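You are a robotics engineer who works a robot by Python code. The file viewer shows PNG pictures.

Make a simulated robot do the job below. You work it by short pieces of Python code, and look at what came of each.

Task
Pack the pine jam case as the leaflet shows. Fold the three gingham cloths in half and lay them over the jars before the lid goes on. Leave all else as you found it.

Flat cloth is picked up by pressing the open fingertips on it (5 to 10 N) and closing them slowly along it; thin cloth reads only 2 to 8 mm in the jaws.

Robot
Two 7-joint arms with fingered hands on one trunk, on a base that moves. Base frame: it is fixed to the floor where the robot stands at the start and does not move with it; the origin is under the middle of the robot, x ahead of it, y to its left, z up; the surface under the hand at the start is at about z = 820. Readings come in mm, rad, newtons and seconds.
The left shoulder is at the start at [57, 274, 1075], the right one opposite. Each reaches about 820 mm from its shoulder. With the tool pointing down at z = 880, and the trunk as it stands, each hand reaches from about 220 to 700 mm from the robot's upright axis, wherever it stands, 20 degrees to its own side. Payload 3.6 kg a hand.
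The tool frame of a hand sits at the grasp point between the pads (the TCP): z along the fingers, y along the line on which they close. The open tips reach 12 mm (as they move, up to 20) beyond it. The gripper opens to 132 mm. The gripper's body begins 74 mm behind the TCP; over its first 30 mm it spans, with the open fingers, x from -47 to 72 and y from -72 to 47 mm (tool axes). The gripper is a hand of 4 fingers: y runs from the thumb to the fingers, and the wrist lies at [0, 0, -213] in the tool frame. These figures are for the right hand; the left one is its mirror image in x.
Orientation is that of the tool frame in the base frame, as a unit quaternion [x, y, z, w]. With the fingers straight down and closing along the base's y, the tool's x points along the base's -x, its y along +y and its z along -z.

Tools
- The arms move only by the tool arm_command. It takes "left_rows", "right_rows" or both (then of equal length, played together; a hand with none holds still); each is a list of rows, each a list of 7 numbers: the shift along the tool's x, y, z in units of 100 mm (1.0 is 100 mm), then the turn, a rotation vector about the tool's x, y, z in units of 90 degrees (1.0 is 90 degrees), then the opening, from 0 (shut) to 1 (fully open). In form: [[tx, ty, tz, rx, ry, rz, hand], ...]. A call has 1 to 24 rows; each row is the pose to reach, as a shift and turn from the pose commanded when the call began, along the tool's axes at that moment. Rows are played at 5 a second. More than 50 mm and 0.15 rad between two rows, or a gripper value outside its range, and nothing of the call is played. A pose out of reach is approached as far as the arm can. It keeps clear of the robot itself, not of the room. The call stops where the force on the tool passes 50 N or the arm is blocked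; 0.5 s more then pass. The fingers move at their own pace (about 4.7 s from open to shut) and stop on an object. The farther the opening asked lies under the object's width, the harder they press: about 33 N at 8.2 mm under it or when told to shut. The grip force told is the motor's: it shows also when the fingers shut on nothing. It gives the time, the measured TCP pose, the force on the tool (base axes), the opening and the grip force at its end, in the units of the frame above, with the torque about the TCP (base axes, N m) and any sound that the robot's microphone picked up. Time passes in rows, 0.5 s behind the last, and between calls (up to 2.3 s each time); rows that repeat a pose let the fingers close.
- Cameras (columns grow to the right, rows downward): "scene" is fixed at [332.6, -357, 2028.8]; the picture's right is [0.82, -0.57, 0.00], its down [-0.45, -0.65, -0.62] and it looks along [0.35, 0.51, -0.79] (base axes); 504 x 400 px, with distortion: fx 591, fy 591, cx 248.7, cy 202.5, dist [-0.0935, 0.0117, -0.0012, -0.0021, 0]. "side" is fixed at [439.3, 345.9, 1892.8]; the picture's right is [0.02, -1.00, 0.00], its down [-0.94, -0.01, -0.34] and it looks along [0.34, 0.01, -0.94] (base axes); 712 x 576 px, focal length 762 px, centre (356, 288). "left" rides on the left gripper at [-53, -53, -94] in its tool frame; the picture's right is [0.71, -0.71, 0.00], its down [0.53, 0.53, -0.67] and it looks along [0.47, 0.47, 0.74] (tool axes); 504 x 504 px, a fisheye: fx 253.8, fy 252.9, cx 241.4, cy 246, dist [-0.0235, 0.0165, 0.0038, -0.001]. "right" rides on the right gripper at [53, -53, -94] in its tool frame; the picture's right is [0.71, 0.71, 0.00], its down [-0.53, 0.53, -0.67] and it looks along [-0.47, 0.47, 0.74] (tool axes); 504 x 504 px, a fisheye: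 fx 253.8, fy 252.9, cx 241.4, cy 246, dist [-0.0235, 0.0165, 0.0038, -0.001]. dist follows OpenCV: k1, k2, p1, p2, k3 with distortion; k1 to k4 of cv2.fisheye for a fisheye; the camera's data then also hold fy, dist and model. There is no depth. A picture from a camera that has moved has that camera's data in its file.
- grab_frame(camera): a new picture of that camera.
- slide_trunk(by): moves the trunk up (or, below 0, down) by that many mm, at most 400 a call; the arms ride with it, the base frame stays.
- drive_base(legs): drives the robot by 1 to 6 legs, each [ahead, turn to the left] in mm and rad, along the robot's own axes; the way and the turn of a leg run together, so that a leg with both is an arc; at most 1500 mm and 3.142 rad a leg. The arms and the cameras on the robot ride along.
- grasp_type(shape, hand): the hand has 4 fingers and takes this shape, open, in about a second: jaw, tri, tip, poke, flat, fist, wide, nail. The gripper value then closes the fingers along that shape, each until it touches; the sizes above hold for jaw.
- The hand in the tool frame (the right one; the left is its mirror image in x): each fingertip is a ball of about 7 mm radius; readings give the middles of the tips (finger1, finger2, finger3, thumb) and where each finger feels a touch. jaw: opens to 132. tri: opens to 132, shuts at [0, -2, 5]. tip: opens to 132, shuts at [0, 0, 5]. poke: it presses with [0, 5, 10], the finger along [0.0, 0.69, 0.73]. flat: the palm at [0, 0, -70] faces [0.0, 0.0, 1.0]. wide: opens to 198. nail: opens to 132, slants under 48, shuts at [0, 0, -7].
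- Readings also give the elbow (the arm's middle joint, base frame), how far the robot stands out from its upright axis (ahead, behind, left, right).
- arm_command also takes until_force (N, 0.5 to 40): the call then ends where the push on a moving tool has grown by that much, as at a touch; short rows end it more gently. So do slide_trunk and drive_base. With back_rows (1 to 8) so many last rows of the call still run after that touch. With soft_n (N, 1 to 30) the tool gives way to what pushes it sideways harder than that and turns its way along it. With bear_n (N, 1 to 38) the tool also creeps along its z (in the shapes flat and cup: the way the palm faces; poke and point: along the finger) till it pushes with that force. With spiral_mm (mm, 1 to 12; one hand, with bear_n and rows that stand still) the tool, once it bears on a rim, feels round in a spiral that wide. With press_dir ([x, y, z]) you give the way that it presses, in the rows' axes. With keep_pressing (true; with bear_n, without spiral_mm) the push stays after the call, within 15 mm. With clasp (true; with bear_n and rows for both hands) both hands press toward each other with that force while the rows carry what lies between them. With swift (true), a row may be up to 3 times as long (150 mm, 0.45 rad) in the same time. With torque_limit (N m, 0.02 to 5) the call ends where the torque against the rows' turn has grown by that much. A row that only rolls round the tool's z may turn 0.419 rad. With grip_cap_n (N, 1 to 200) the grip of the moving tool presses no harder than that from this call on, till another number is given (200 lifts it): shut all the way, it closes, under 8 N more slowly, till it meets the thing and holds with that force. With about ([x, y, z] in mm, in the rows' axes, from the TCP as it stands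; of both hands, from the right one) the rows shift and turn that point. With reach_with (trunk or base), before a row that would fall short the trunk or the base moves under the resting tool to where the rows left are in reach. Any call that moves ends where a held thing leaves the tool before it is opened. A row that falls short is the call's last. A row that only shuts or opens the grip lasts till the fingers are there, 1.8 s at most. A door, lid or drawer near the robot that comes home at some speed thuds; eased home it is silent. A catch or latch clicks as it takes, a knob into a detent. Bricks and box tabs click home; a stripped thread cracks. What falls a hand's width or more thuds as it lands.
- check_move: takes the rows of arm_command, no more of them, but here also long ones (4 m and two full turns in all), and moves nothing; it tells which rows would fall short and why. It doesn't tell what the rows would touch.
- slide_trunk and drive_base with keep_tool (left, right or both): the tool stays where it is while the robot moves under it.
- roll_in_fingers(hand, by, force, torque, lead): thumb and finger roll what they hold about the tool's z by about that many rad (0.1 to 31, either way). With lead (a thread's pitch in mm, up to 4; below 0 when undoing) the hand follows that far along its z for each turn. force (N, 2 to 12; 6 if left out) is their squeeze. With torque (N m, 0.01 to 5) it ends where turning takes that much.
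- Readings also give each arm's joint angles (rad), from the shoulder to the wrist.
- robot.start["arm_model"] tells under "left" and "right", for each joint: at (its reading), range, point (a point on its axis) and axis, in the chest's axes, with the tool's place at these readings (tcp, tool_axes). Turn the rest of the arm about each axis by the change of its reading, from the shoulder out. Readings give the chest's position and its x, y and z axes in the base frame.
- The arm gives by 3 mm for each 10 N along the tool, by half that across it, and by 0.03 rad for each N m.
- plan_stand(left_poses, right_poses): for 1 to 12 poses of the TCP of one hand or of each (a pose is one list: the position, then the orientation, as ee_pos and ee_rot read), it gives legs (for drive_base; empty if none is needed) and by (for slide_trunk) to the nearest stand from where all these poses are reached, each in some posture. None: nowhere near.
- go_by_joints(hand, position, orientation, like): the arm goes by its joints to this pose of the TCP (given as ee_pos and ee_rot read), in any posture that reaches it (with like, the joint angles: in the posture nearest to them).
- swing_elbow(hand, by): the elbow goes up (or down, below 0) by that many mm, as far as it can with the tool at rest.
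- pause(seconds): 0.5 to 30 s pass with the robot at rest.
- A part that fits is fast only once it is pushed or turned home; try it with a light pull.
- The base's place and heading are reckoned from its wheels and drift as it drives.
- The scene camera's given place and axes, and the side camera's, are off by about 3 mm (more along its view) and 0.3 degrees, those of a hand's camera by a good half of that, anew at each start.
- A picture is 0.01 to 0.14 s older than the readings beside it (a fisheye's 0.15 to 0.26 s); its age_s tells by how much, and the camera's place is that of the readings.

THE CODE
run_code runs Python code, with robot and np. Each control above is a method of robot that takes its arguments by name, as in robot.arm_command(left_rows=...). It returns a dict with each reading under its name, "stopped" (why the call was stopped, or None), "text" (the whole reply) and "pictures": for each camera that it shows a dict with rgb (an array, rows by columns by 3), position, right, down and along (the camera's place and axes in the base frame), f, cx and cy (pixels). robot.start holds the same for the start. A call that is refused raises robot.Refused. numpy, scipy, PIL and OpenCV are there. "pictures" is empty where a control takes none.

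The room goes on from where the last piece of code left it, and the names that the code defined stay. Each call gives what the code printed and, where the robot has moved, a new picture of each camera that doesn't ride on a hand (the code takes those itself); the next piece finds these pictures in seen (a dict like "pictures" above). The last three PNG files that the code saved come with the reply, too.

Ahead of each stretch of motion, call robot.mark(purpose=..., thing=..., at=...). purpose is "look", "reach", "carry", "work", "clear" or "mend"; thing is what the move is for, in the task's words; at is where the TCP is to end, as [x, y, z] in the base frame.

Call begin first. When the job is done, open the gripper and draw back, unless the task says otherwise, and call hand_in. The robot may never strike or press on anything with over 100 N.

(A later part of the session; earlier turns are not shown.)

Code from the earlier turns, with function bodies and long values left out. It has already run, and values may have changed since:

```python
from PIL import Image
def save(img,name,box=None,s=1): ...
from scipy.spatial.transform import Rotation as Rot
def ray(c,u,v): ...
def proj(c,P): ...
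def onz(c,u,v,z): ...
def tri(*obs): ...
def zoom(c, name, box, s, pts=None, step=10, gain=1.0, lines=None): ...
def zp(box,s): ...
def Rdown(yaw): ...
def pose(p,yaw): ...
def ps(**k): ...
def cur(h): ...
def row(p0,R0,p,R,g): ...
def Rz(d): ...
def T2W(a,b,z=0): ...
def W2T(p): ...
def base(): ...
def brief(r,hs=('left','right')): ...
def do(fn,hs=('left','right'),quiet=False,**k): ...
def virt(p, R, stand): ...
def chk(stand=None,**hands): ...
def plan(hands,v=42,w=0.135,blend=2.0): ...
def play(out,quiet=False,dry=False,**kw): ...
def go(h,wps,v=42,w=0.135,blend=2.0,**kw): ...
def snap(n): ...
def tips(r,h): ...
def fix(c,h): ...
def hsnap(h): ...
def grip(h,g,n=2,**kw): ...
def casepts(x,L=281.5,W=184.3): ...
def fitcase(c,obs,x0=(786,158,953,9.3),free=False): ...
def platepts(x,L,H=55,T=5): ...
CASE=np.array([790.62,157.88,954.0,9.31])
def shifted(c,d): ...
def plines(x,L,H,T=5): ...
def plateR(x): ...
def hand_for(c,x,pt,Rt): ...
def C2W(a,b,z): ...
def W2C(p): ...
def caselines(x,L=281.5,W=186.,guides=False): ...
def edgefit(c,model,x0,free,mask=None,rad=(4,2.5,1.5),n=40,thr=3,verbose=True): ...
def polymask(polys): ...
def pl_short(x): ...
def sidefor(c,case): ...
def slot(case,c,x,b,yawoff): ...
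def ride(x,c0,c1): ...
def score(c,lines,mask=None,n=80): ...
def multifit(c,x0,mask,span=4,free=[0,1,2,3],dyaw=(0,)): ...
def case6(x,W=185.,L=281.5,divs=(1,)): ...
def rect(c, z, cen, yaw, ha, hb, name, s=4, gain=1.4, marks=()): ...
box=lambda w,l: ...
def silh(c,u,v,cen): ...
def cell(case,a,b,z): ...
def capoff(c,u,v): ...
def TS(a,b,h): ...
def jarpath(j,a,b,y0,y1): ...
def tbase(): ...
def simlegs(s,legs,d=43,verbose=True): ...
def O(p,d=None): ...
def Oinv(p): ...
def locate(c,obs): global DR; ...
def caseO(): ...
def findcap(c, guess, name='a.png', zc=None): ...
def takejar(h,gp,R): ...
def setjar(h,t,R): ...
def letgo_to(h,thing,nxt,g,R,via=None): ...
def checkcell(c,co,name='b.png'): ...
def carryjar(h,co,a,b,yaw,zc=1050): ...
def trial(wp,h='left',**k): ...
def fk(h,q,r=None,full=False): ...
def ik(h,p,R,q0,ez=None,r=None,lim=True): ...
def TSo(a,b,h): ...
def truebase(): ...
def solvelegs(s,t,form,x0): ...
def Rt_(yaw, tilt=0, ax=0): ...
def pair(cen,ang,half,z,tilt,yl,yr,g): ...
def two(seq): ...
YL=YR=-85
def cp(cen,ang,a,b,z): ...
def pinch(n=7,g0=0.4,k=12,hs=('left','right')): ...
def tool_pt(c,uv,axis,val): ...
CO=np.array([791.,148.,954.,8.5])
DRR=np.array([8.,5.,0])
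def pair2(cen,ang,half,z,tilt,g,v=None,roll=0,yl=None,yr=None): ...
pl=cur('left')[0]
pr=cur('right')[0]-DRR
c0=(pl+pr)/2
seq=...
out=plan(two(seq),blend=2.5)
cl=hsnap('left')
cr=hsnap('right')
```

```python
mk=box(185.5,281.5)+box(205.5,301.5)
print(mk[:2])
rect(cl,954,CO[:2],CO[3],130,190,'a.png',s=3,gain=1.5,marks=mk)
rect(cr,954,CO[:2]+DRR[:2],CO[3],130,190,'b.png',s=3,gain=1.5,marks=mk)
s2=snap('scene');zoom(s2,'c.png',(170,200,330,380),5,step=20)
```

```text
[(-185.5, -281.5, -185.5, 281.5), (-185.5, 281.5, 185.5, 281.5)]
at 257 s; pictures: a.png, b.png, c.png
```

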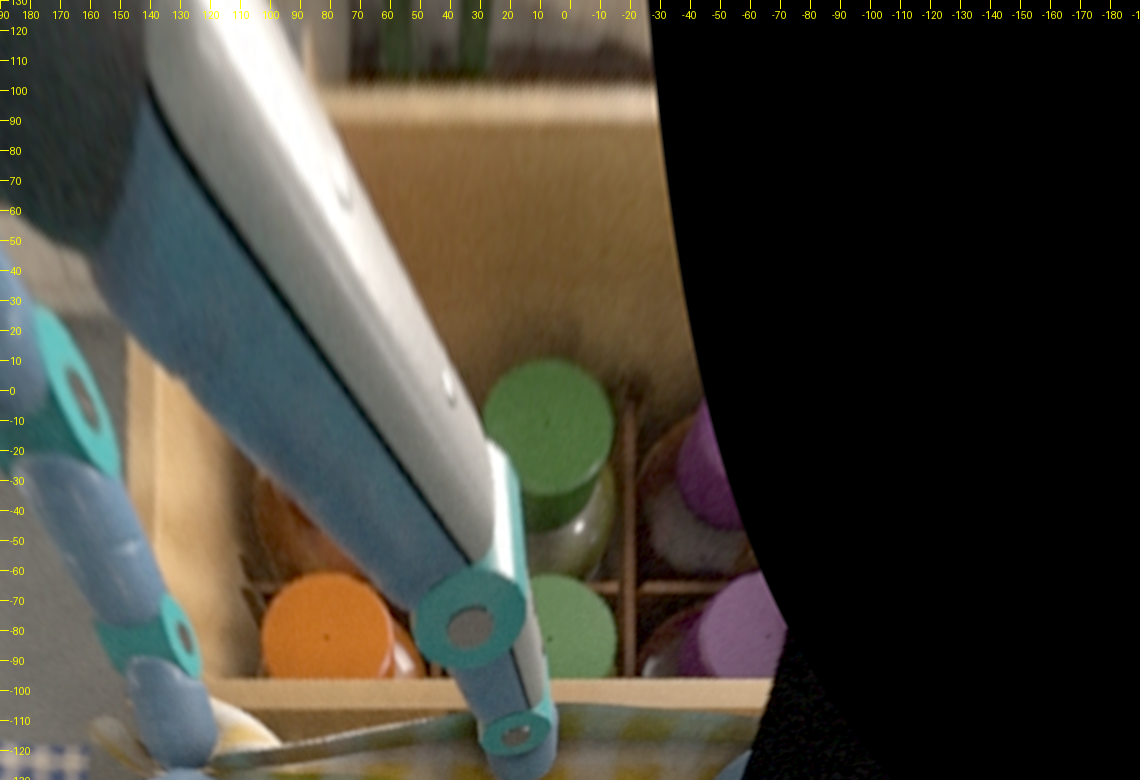

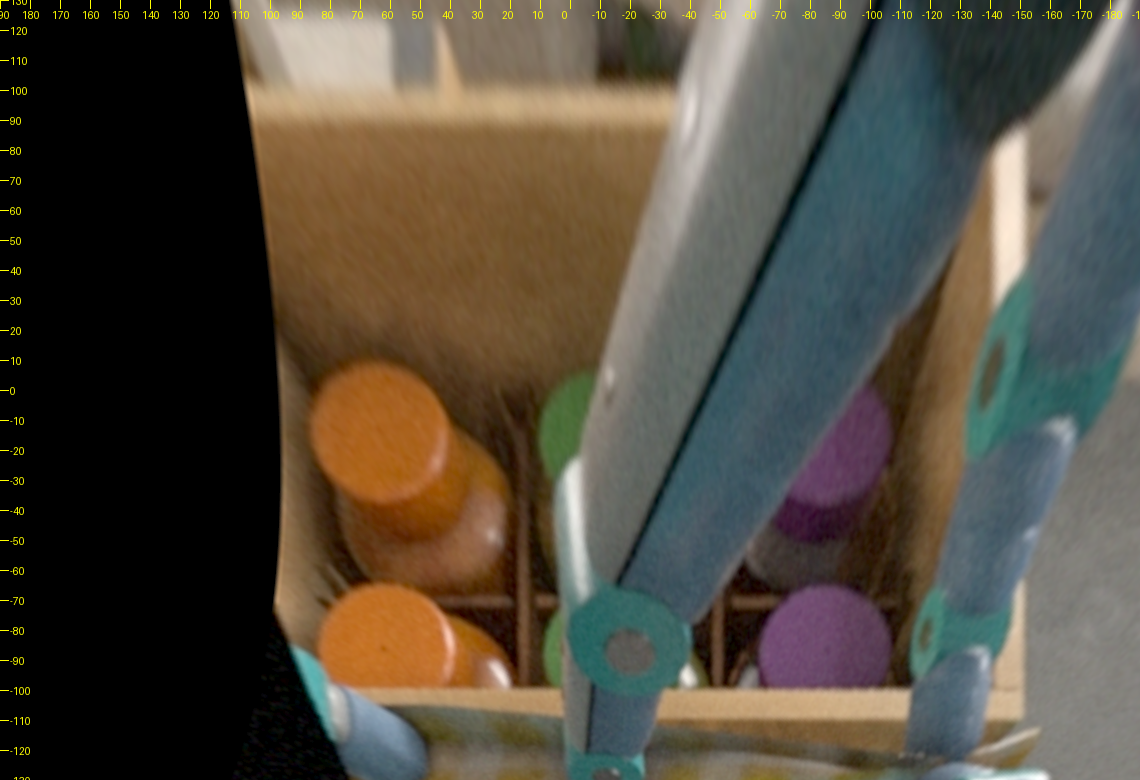

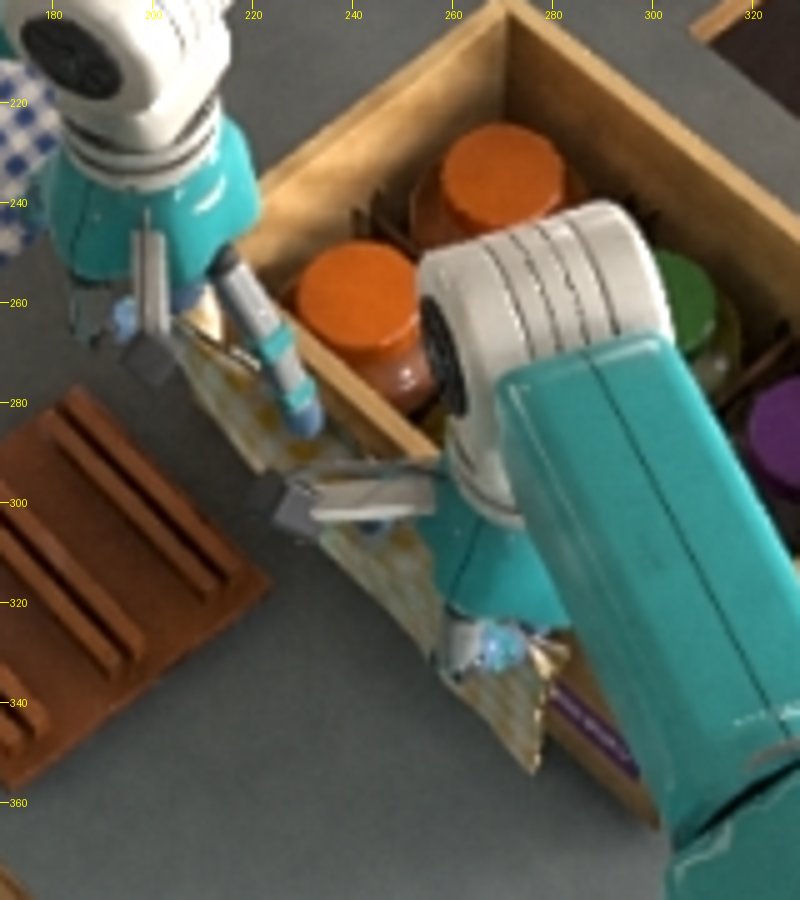

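```python
CO[:2]=cell(CO,-3,-2.5,0)[:2];DRR=np.array([6.,6.5,0]);print(CO)
for a_,t_,ro in [(45,0,0),(45,5,0),(45,10,0),(50,10,0),(50,14,0),(45,0,8),(45,5,8),(35,0,0),(25,0,0)]:
    seq=[pair2(cell(CO,-20,0,0),CO[3],102,975,t_/2,0,roll=ro),pair2(cell(CO,a_,0,0),CO[3],102,933,t_,0,roll=ro)]
    print(a_,t_,ro,end=': ');o=play(plan(two(seq),v=42),dry=True)
```

```text
[788.4  145.08 954.     8.5 ]
45 0 0: right hand would fall short: row 5, 6, 7 (row 5: the arm would meet the robot's body; short by 22.0 mm and 0.0 rad; no clear posture reaches the last pose from here; it does with the base 100.0 mm ahead and 0.0 to the left; it does with the tool turned by [0.454, -0.279, 0.0] rad about the base axes; with reach_with the robot looks for a place from which the rows are in reach)
45 5 0: right hand would fall short: row 5, 6, 7 (row 5: the arm is stretched; short by 6.0 mm and 0.0 rad; no clear posture reaches the last pose from here; it does with the base 100.0 mm ahead and 0.0 to the left; it does with the tool turned by [0.436, -0.279, 0.035] rad about the base axes; with reach_with the robot looks for a place from which the rows are in reach)
45 10 0: right hand would fall short: row 6, 7 (row 6: the arm would meet the robot's body; short by 12.0 mm and 0.017 rad; no clear posture reaches the last pose from here; it does with the base 100.0 mm ahead and 0.0 to the left; it does with the tool turned by [0.052, -0.262, 0.0] rad about the base axes; with reach_with the robot looks for a place from which the rows are in reach)
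50 10 0: right hand would fall short: row 7, 8 (row 7: the arm would meet the robot's body; short by 22.0 mm and 0.017 rad; no clear posture reaches the last pose from here; it does with the base 100.0 mm ahead and 0.0 to the left; it does with the tool turned by [0.436, -0.279, 0.07] rad about the base axes; with reach_with the robot looks for a place from which the rows are in reach)
50 14 0: right hand would fall short: row 8 (row 8: the arm would meet the robot's body; short by 4.0 mm and 0.0 rad; no clear posture reaches the last pose from here; it does with the base 100.0 mm ahead and 0.0 to the left; it does with the tool turned by [0.209, -0.14, 0.052] rad about the base axes; with reach_with the robot looks for a place from which the rows are in reach)
45 0 8: right hand would fall short: row 5, 6, 7 (row 5: the arm is stretched; short by 5.0 mm and 0.0 rad; no clear posture reaches the last pose from here; it does with the base 100.0 mm ahead and 0.0 to the left; it does with the tool turned by [0.454, -0.279, -0.052] rad about the base axes; with reach_with the robot looks for a place from which the rows are in reach)
45 5 8: right hand would fall short: row 6, 7 (row 6: the arm is stretched; short by 16.0 mm and 0.0 rad; no clear posture reaches the last pose from here; it does with the base 100.0 mm ahead and 0.0 to the left; it does with the tool turned by [0.436, -0.279, -0.017] rad about the base axes; with reach_with the robot looks for a place from which the rows are in reach)
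35 0 0: right hand would fall short: row 5, 6, 7 (row 5: the arm would meet the robot's body; short by 14.0 mm and 0.0 rad; no clear posture reaches the last pose from here; it does with the base 100.0 mm ahead and 0.0 to the left; it does with the tool turned by [0.454, -0.279, 0.0] rad about the base axes; with reach_with the robot looks for a place from which the rows are in reach)
25 0 0: right hand would fall short: row 5, 6, 7 (row 5: the arm is stretched; short by 6.0 mm and 0.0 rad; no clear posture reaches the last pose from here; it does with the base 100.0 mm ahead and 0.0 to the left; it does with the tool turned by [0.454, -0.279, 0.0] rad about the base axes; with reach_with the robot looks for a place from which the rows are in reach)
at 262 s; pictures: scene, side
```

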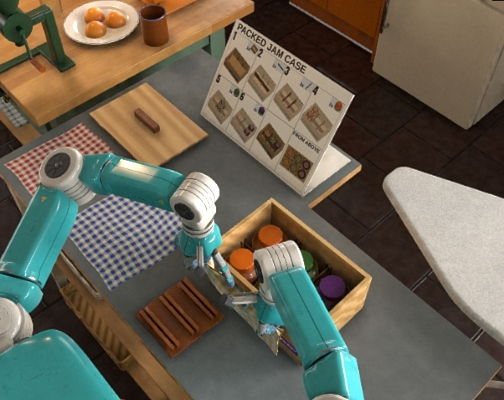

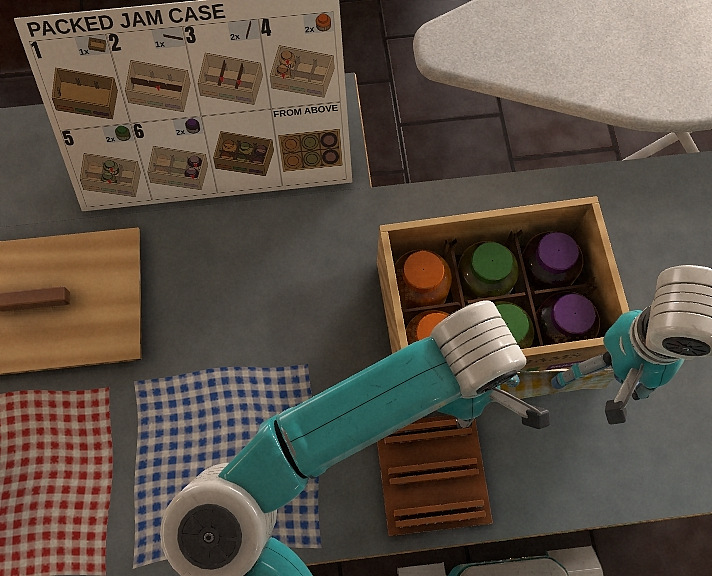

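```python
import io,contextlib
def dry(out):
    with contextlib.redirect_stdout(io.StringIO()): o=play(out,dry=True)
    return o['text'].split('\n')[0][:130]
for a_,t_,ro in [(48,16,0),(48,12,10),(48,14,10),(48,16,10),(48,18,6),(62,18,10),(62,20,10),(62,22,6)]:
    seq=[pair2(cell(CO,-20,0,0),CO[3],102,975,t_*.7,0,roll=ro),pair2(cell(CO,a_,0,0),CO[3],102,933,t_,0,roll=ro)]
    print(a_,t_,ro,dry(plan(two(seq),v=42)))
```

```text
48 16 0 every row is in reach
48 12 10 every row is in reach
48 14 10 every row is in reach
48 16 10 every row is in reach
48 18 6 every row is in reach
62 18 10 every row is in reach
62 20 10 every row is in reach
62 22 6 every row is in reach
at 266 s; pictures: scene, side
```

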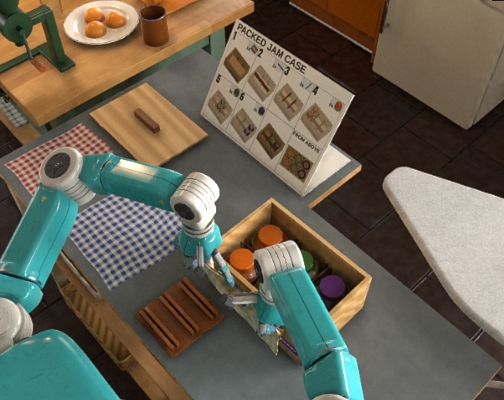

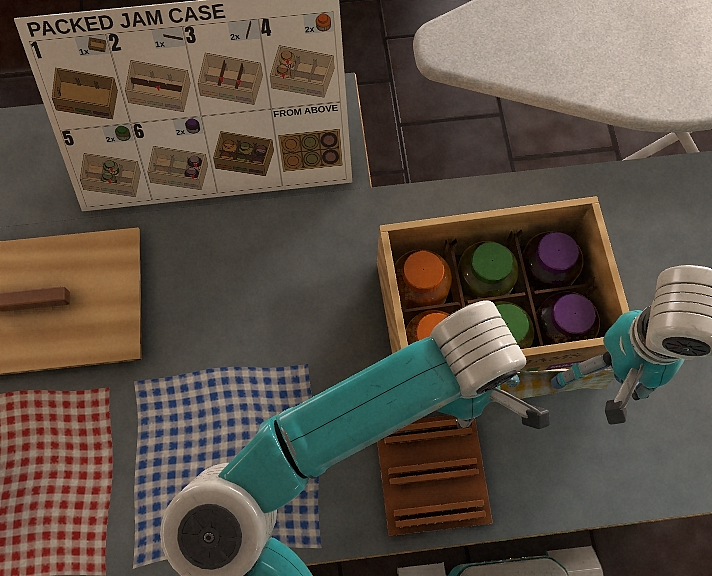

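```python
def cpair(a,z,t,g=0,v=None,ro=10,half=102,b=0): return pair2(cell(CO,a,b,0),CO[3],half,z,t,g,v,roll=ro)
seq=[cpair(-90,988,4,v=24,ro=4),cpair(-15,972,9,v=20,ro=9),cpair(22,955,12,v=14),cpair(48,933,13,v=10)]
out=plan(two(seq),blend=2.0);print(len(out['left']),dry(out))
robot.mark(purpose='carry',thing='yellow gingham cloth',at=[float(x) for x in seq[-1][0][0]])
r=play(out)
cl=hsnap('left');cr=hsnap('right')
Image.fromarray(np.hstack([cl['rgb'],cr['rgb']])).resize((1512,756),Image.BICUBIC).save('h.png')
s1=snap('side');zoom(s1,'a.png',(360,170,680,420),3.5,step=20,gain=1.3)
s2=snap('scene');zoom(s2,'c.png',(190,170,390,370),5,step=20)
```

```text
15 every row is in reach
rows 15
t 272.8 stopped: None
left [820.1, 253.0, 932.8] yaw/tilts [-76.52 -14.29  -7.78] F [0.0, -0.2, -0.1] T [0.03, 0.0, 0.0] gap 13.3 gf 25.0 q [1.585, 0.752, -1.133, 1.141, -1.597, 1.445, -2.285] elb [515.9, 418.0, 1093.9]
right [857.1, 57.5, 933.8] yaw/tilts [-76.66 -11.5   11.94] F [0.0, -0.3, -0.2] T [0.06, -0.02, 0.01] gap 9.8 gf 33.3 q [1.894, 0.278, -1.642, 0.59, 2.019, -1.264, 0.562] elb [588.9, -168.0, 1133.2]
  > left joints allow a turn about the tool's z of: [0.698, -5.236]
  > right joints allow a turn about the tool's z of: [2.443, -3.491]
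at 273 s; pictures: scene, side, h.png, a.png, c.png
```

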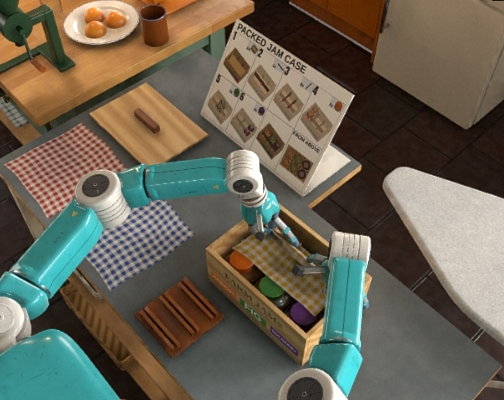

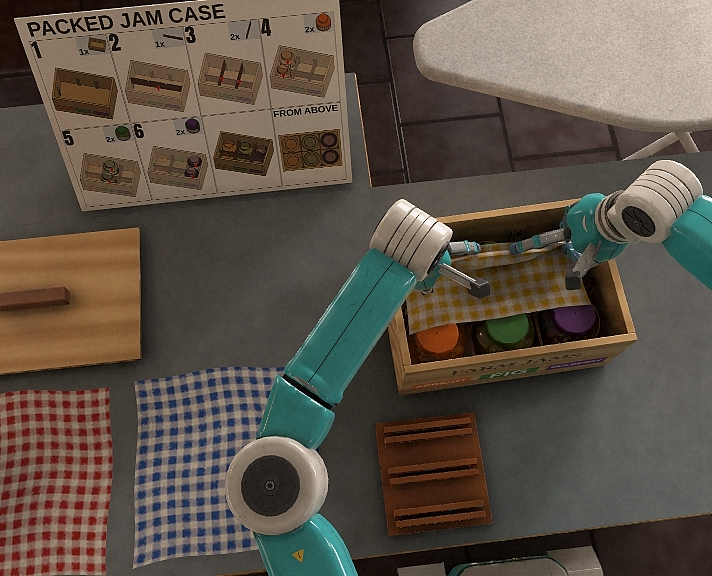

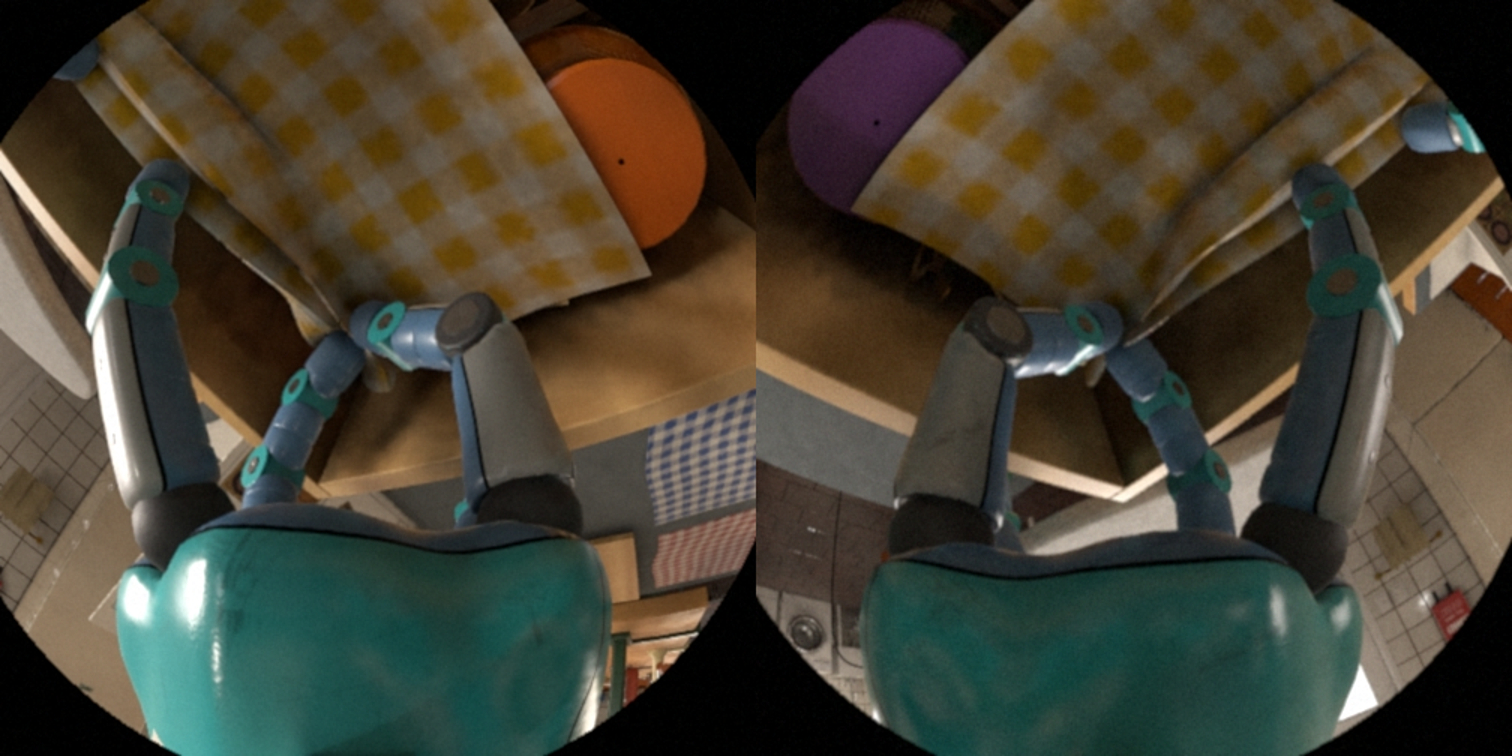

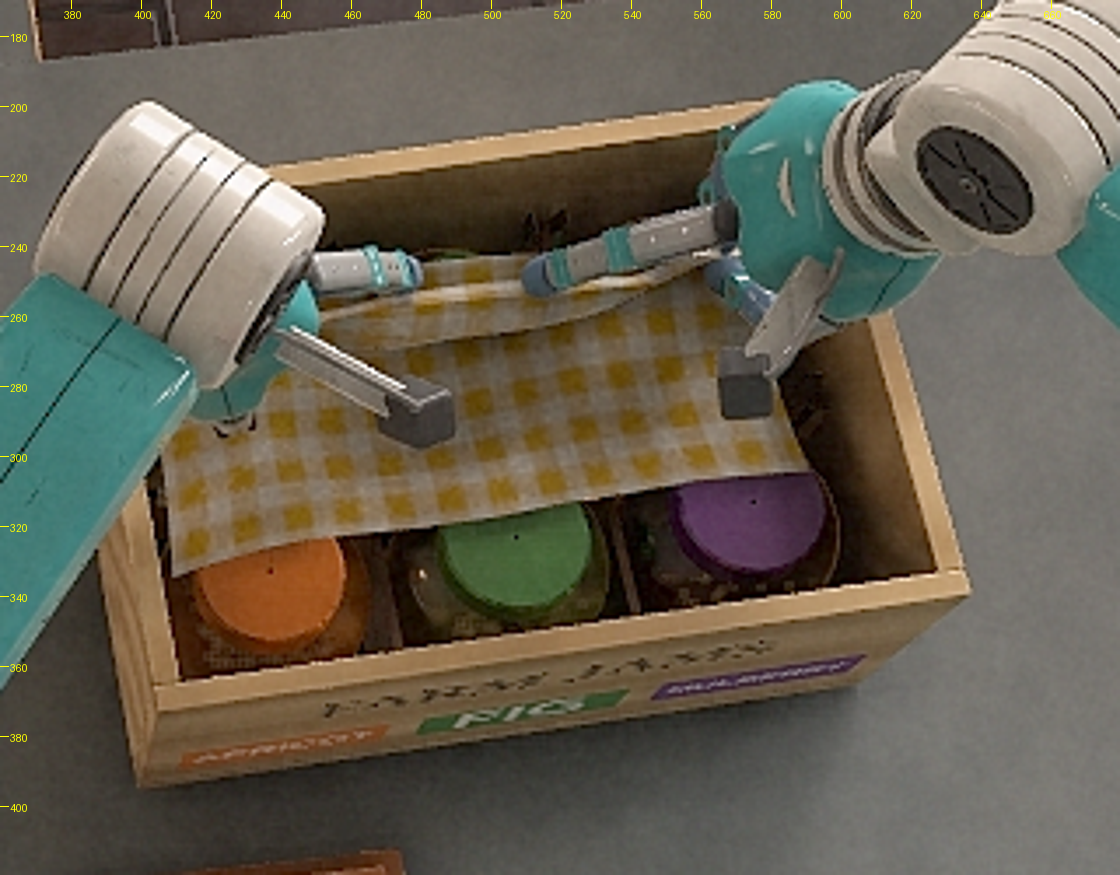

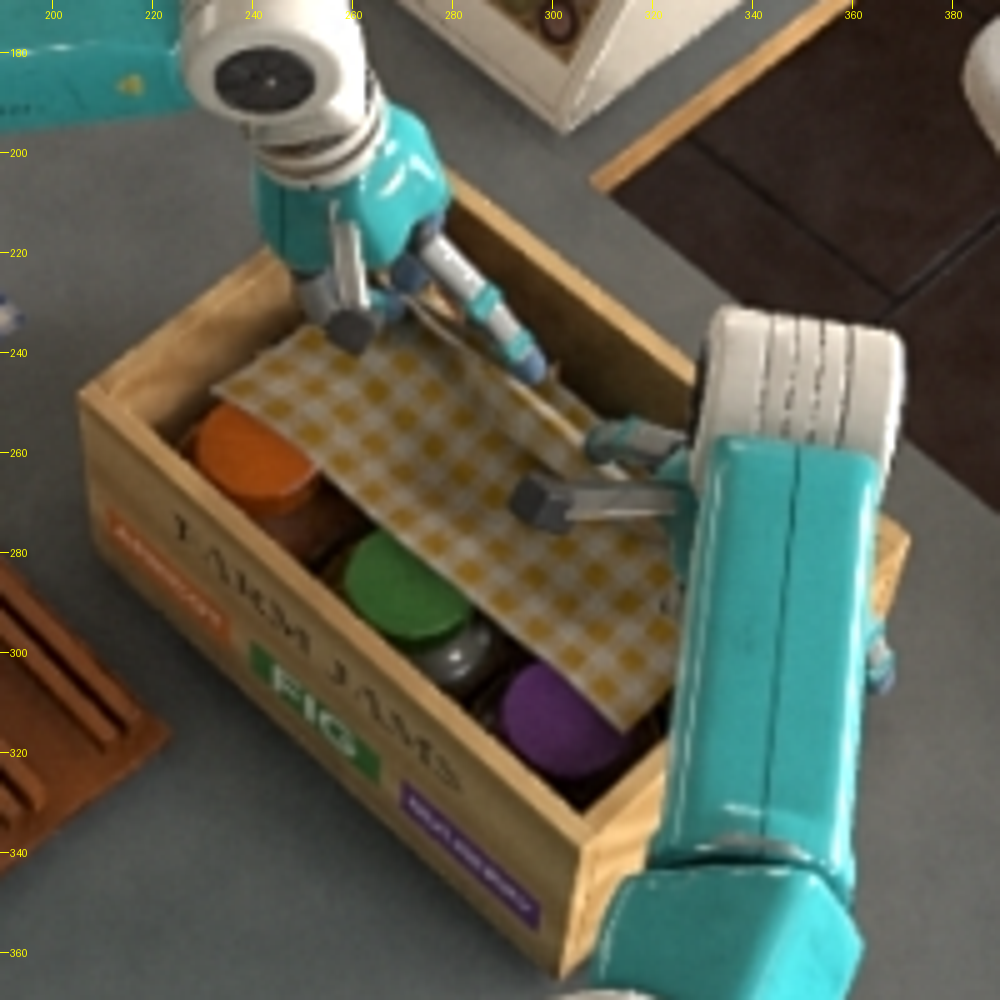

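```python
seq=[cpair(49,932,13,0.12,5),cpair(54,935,16,0.12,5),cpair(62,950,19,0.12,8),cpair(62,975,19,0.16,14),cpair(20,1010,12,0.2,25,ro=8,half=106)]
out=plan(two(seq),blend=1.0);print(len(out['left']),dry(out))
robot.mark(purpose='clear',thing='yellow gingham cloth',at=[float(x) for x in seq[-1][0][0]])
r=grip(['left','right'],0.12,n=2)
out=plan(two(seq[1:]),blend=1.0)
r=play(out);print(r['left_fingertips'],r['right_fingertips'])
cl=hsnap('left');cr=hsnap('right')
Image.fromarray(np.hstack([cl['rgb'],cr['rgb']])).resize((1512,756),Image.BICUBIC).save('h.png')
s1=snap('side');zoom(s1,'a.png',(360,170,680,420),3.5,step=20,gain=1.3)
A=rect(cl,917,CO[:2],CO[3],110,160,'b.png',s=3,gain=1.6);B=rect(cr,917,CO[:2]+DRR[:2],CO[3],110,160,'c.png',s=3,gain=1.6)
Image.fromarray(np.vstack([np.array(Image.open('b.png')),np.array(Image.open('c.png'))])).save('d.png')
Image.open('h.png').save('h2.png');Image.open('a.png').save('a2.png')
```

```text
11 every row is in reach
t 274.1 stopped: None
left [820.9, 253.2, 932.3] yaw/tilts [-76.52 -14.29  -7.78] F [-0.1, 0.0, 0.5] T [0.02, 0.0, -0.01] gap 16.5 gf 0.0 q [1.585, 0.75, -1.133, 1.136, -1.597, 1.445, -2.288] elb [515.9, 418.0, 1093.9]
right [857.2, 57.3, 933.7] yaw/tilts [-76.82 -11.52  11.92] F [-0.4, -0.3, -0.2] T [0.04, -0.08, -0.01] gap 15.5 gf 0.1 q [1.894, 0.279, -1.644, 0.592, 2.018, -1.264, 0.564] elb [589.0, -169.0, 1133.1]
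  > left_mean force: [0.03, -0.16, 0.06]
  > right_mean force: [-0.28, -0.16, -0.31]
  > left joints allow a turn about the tool's z of: [0.698, -5.236]
  > right joints allow a turn about the tool's z of: [2.443, -3.491]
left [[-94.5, 0.0, -8.7], [-0.4, 14.4, 5.0], [96.0, 0.6, -9.2], [-0.1, -15.0, 4.8]]
right [[96.6, 0.6, -9.0], [0.1, 14.9, 4.3], [-97.4, 0.1, -10.1], [0.0, -15.6, 5.4]]
rows 9
t 276.5 stopped: None
left [792.1, 253.0, 1010.6] yaw/tilts [-76.32 -13.2   -6.3 ] F [0.1, -0.3, -0.1] T [0.06, 0.01, 0.0] gap 26.4 gf 0.0 q [1.71, 0.808, -1.1, 1.192, -1.529, 1.609, -2.238] elb [507.1, 421.1, 1135.1]
right [829.8, 50.1, 1009.8] yaw/tilts [-76.33 -10.75   9.58] F [-0.1, -0.4, -0.3] T [0.05, -0.03, 0.0] gap 24.7 gf 0.0 q [2.044, 0.358, -1.658, 0.691, 2.08, -1.391, 0.611] elb [578.1, -180.1, 1183.0]
  > left joints allow a turn about the tool's z of: [0.698, -5.236]
  > right joints allow a turn about the tool's z of: [2.443, -3.665]
[[-94.5, 0.0, -8.7], [0.0, 20.1, 4.2], [96.0, 0.6, -9.2], [-0.5, -20.1, 4.5]] [[96.6, 0.6, -9.0], [0.5, 19.7, 5.4], [-97.4, 0.1, -10.1], [0.1, -20.5, 6.2]]
at 276 s; pictures: scene, side, d.png, h2.png, a2.png
```

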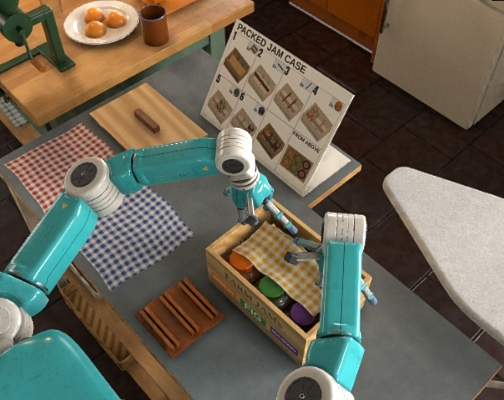

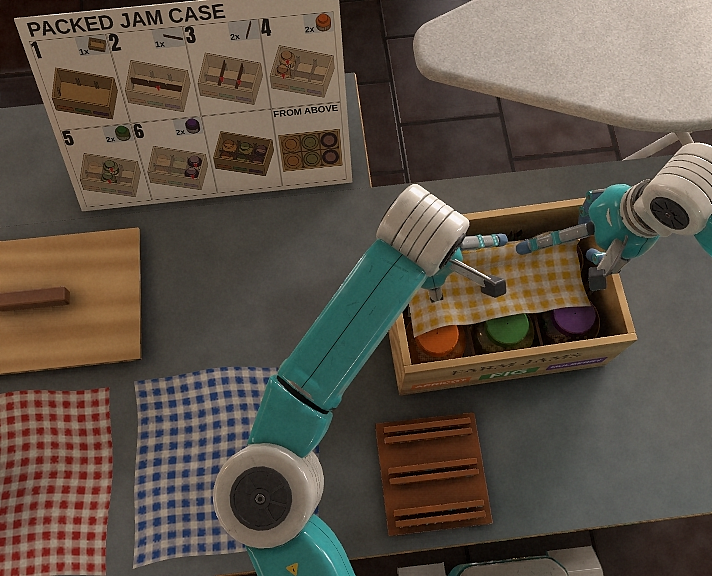

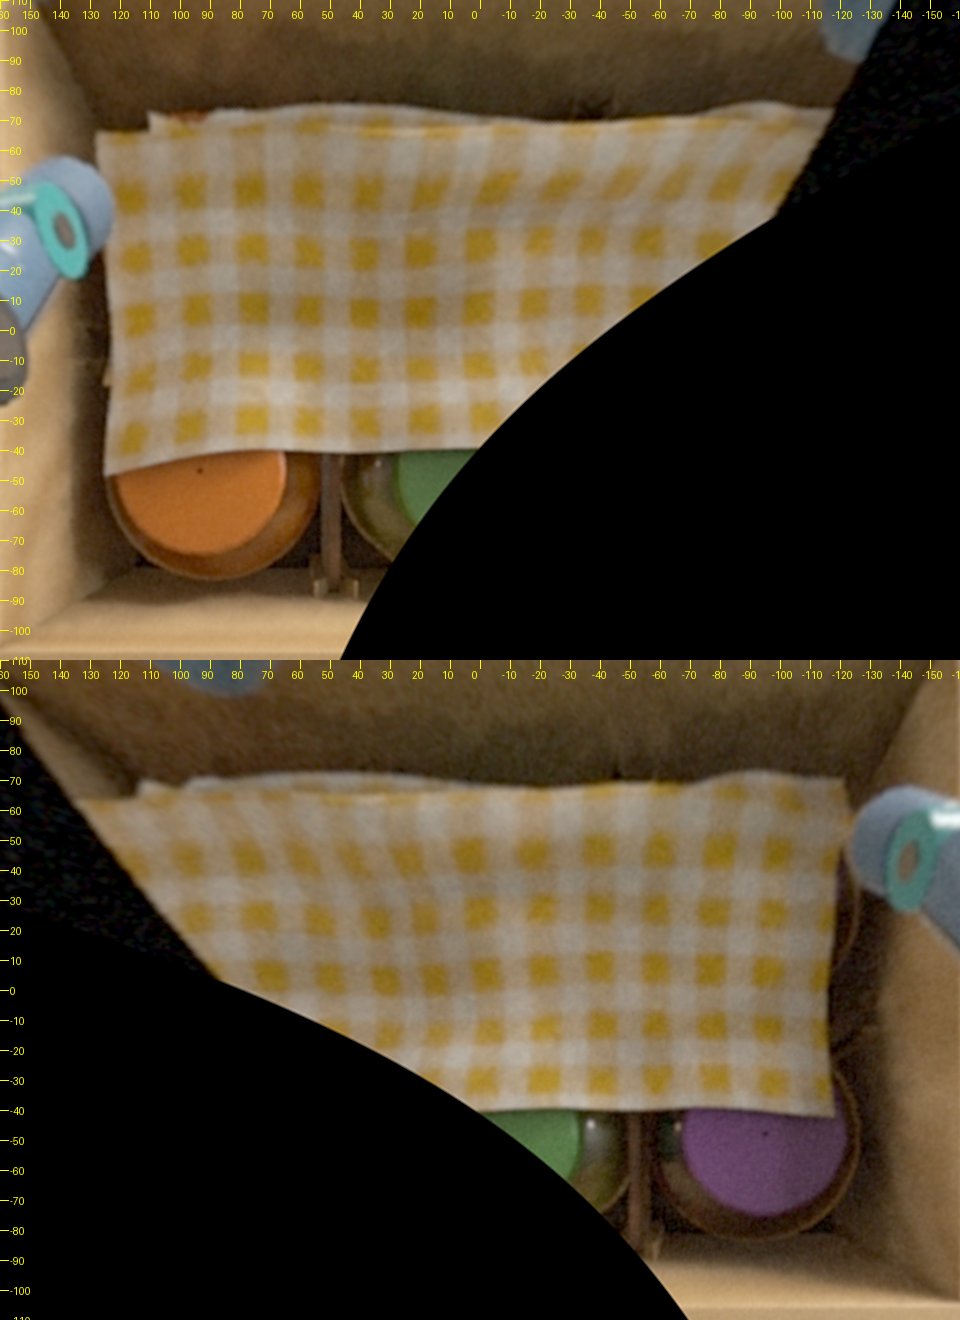

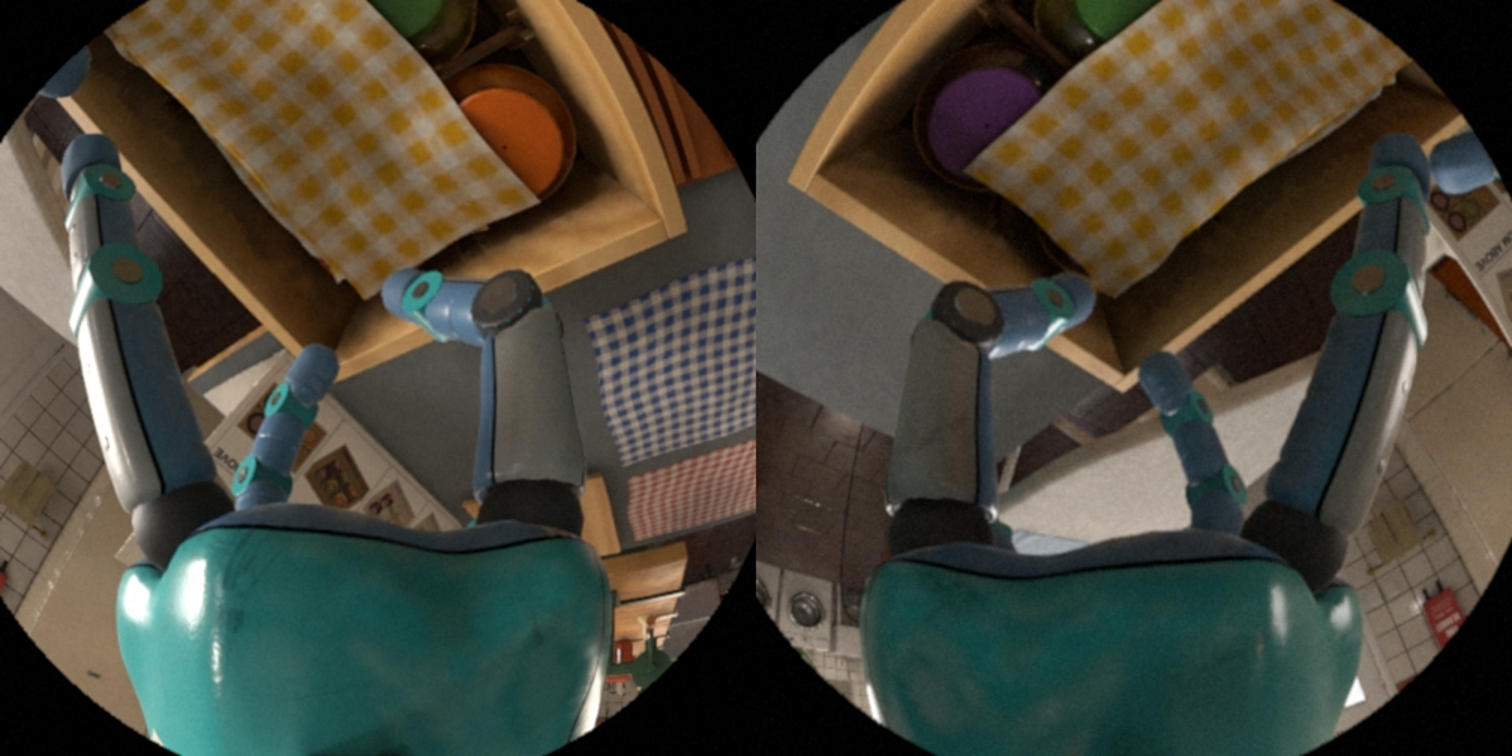

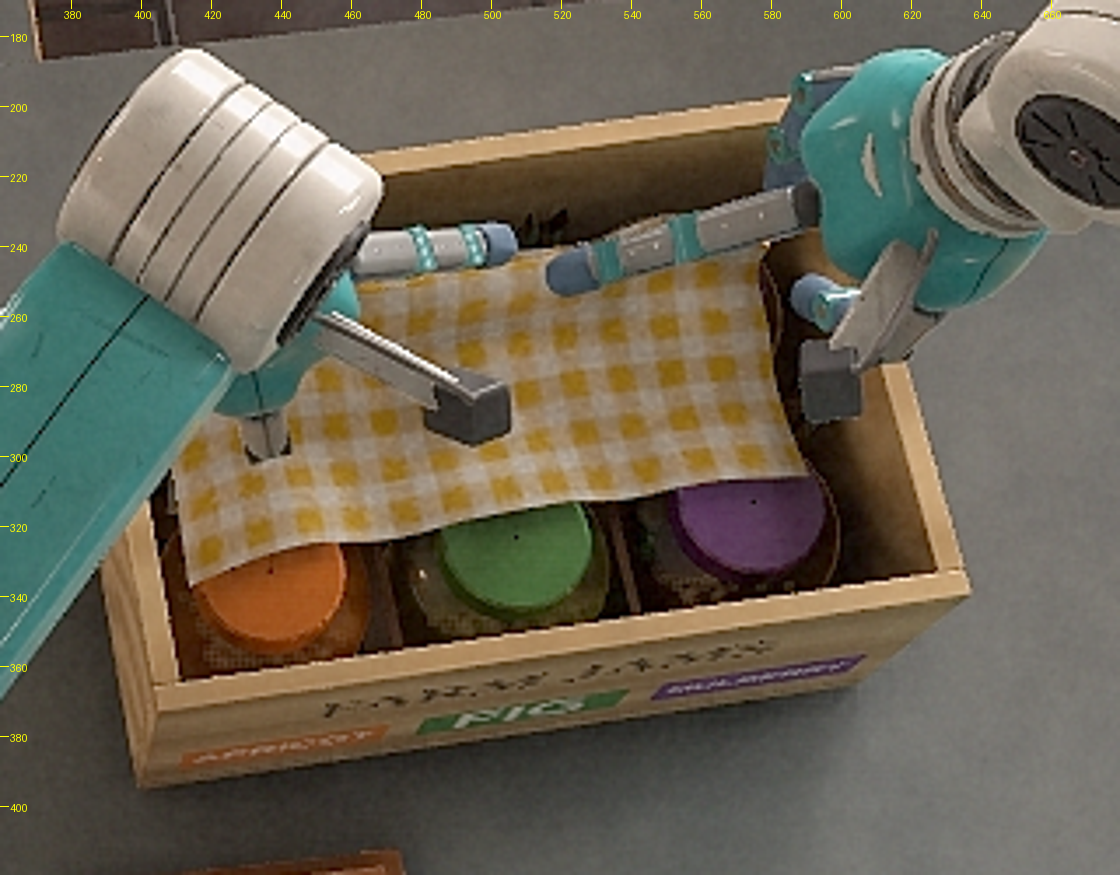

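```python
zoom(cl,'a.png',(200,80,400,230),6,step=20,gain=1.8)
zoom(cr,'b.png',(110,80,310,230),6,step=20,gain=1.8)
acc=np.mean([snap('side')['rgb'].astype(float) for i in range(4)],0);s1=dict(s1,rgb=acc.astype(np.uint8))
acc=np.mean([snap('scene')['rgb'].astype(float) for i in range(4)],0);s2=dict(s2,rgb=acc.astype(np.uint8))
zoom(s1,'c1.png',(390,270,450,350),9,step=10,gain=1.8);zoom(s2,'c2.png',(280,270,340,350),9,step=10,gain=1.8)
Image.fromarray(np.hstack([np.array(Image.open('c1.png')),np.array(Image.open('c2.png'))])).save('c.png')
Image.open('a.png').save('a2.png');Image.open('b.png').save('b2.png')
```

```text
at 276 s; pictures: c.png, a2.png, b2.png
```

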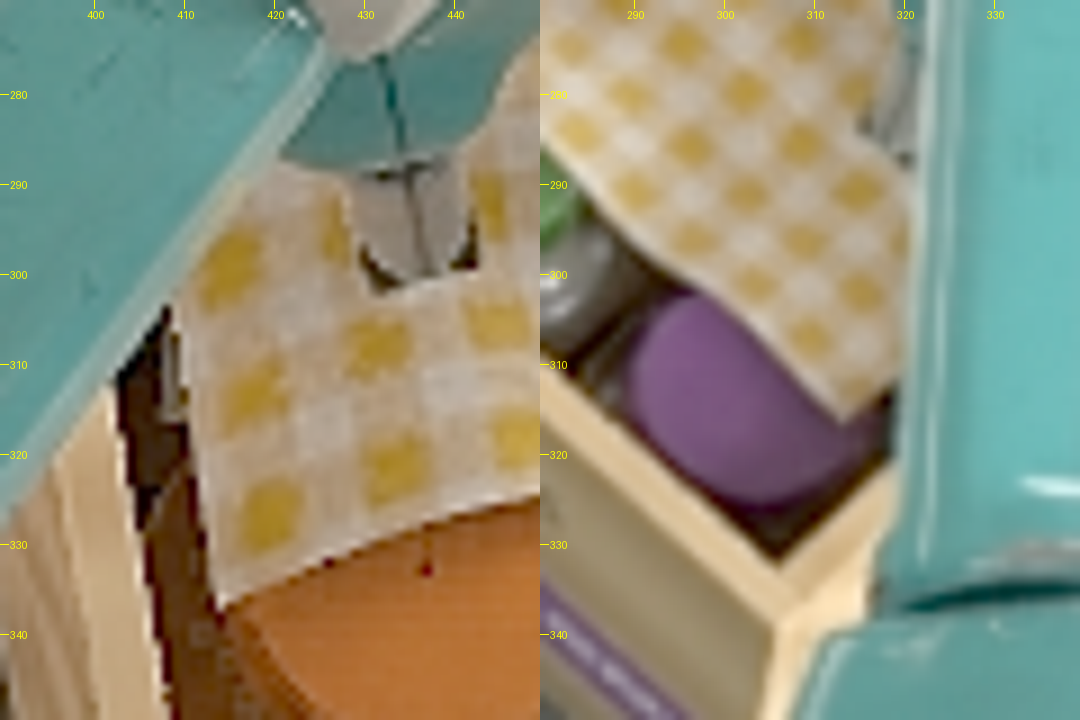

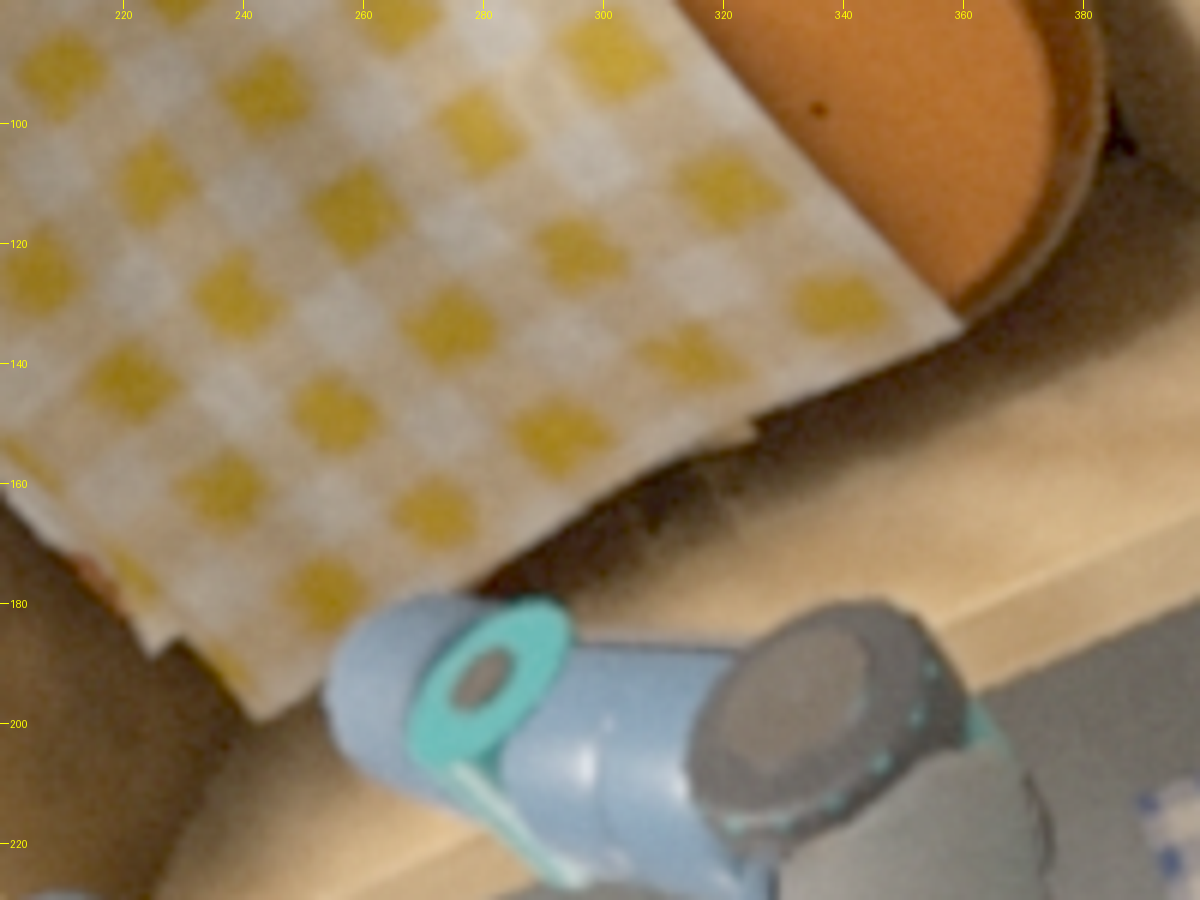

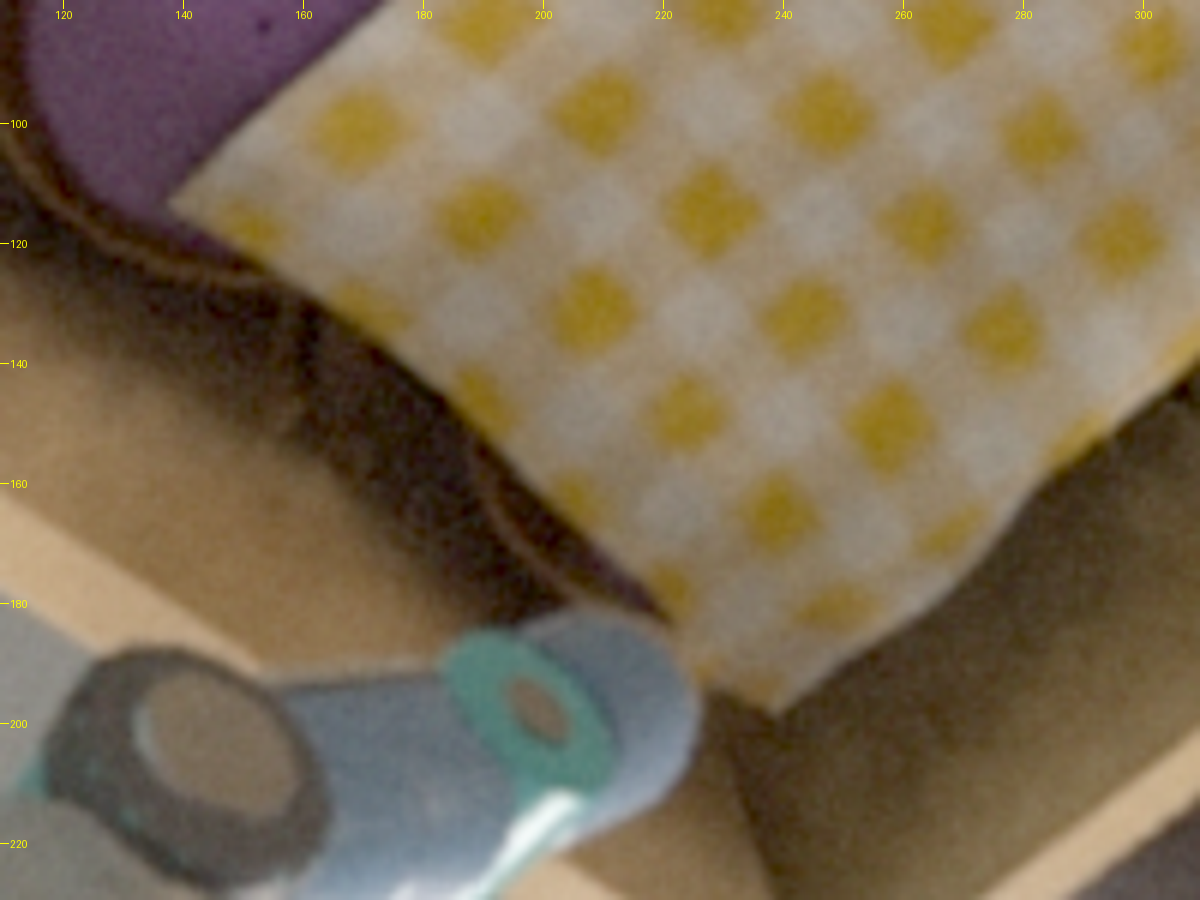

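```python
DR=np.array([CO[0]-CASE[0],CO[1]-CASE[1],CO[3]-CASE[3]]);print(DR,truebase())
from scipy.optimize import minimize
def simfast(s,legs,d=38):
    a,b,h=s[0],s[1],np.radians(s[2]);out=[]
    u=np.linspace(0,1,25)
    for L,t in legs:
        hh=h+t*u
        if abs(t)>1e-6: aa=a+L/t*(np.sin(hh)-np.sin(h));bb=b-L/t*(np.cos(hh)-np.cos(h))
        else: aa=a+L*u*np.cos(h);bb=b+L*u*np.sin(h)
        aa=aa+d*t*u*np.sin(hh);bb=bb-d*t*u*np.cos(hh)
        out.append(np.c_[aa,bb,hh]);a,b,h=aa[-1],bb[-1],hh[-1]
    return np.vstack(out)
def margin(P,lim=483):
    m=[]
    for x in (260,-250):
        for y in (218,-218):
            ca=P[:,0]+x*np.cos(P[:,2])-y*np.sin(P[:,2]);cb=P[:,1]+x*np.sin(P[:,2])+y*np.cos(P[:,2])
            l=lim-25*np.clip((cb-350)/40,0,1)*np.clip((800-cb)/40,0,1)
            m.append(l-ca);m.append(ca+470)
    return np.min(m,0)
def bestlegs(s,t,n=3,lim=483,tries=40,seed=0):
    rng=np.random.default_rng(seed);res=[]
    lg=lambda x:[(x[2*i]*250,x[2*i+1]) for i in range(n)]
    cost=lambda x:sum(np.sqrt(x[2*i]**2+x[2*i+1]**2+1e-4) for i in range(n))
    def eq(x):
        e=simfast(s,lg(x))[-1];return np.array([(e[0]-t[0])/250,(e[1]-t[1])/250,e[2]-np.radians(t[2])])
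    for k in range(tries):
        o=minimize(cost,rng.normal(0,.8,2*n),method='SLSQP',constraints=[{'type':'eq','fun':eq},{'type':'ineq','fun':lambda x:margin(simfast(s,lg(x)),lim)[3:]/250}],options={'maxiter':80})
        if o.success: res.append((o.fun,o.x))
    res.sort(key=lambda q:q[0]);seen_=[]
    for f,x in res:
        if all(abs(f-g)>0.01 for g,_ in seen_): seen_.append((f,x))
    for f,x in seen_[:3]: print(round(f*250),[(round(a),round(np.degrees(b))) for a,b in lg(x)],'margin',margin(simfast(s,lg(x)),lim).min().round(1))
    return [[[float(a),float(b)] for a,b in lg(x)] for f,x in seen_[:3]]
S1=(172,165,16)
L=bestlegs(truebase(),S1,tries=25)
BC=np.array([566.,532,0]);BA=7.
bl=O(cp(BC,BA,3,99,833));br=O(cp(BC,BA,-2,-111,833))
print(bl,br)
ang=BA+DR[2]
r=chk(TSo(*S1),left=[(bl+[0,0,80],Rt_(ang-85),.33),(bl,Rt_(ang-85),.33)],right=[(br+DRR+[0,0,80],Rt_(ang-85),.33),(br+DRR,Rt_(ang-85),.33)])
```

```text
[ -2.22 -12.8   -0.81] [212.26 -22.16  -0.5 ]
881 [(-163, -59), (-233, 34), (238, 42)] margin 0.0
885 [(-289, 18), (165, 55), (153, -57)] margin 1.0
1124 [(-108, -39), (-235, 116), (251, -60)] margin 0.0
[561.4  621.08 833.  ] [579.07 411.76 833.  ]
every row is in reach
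at 276 s; pictures: scene, side
```

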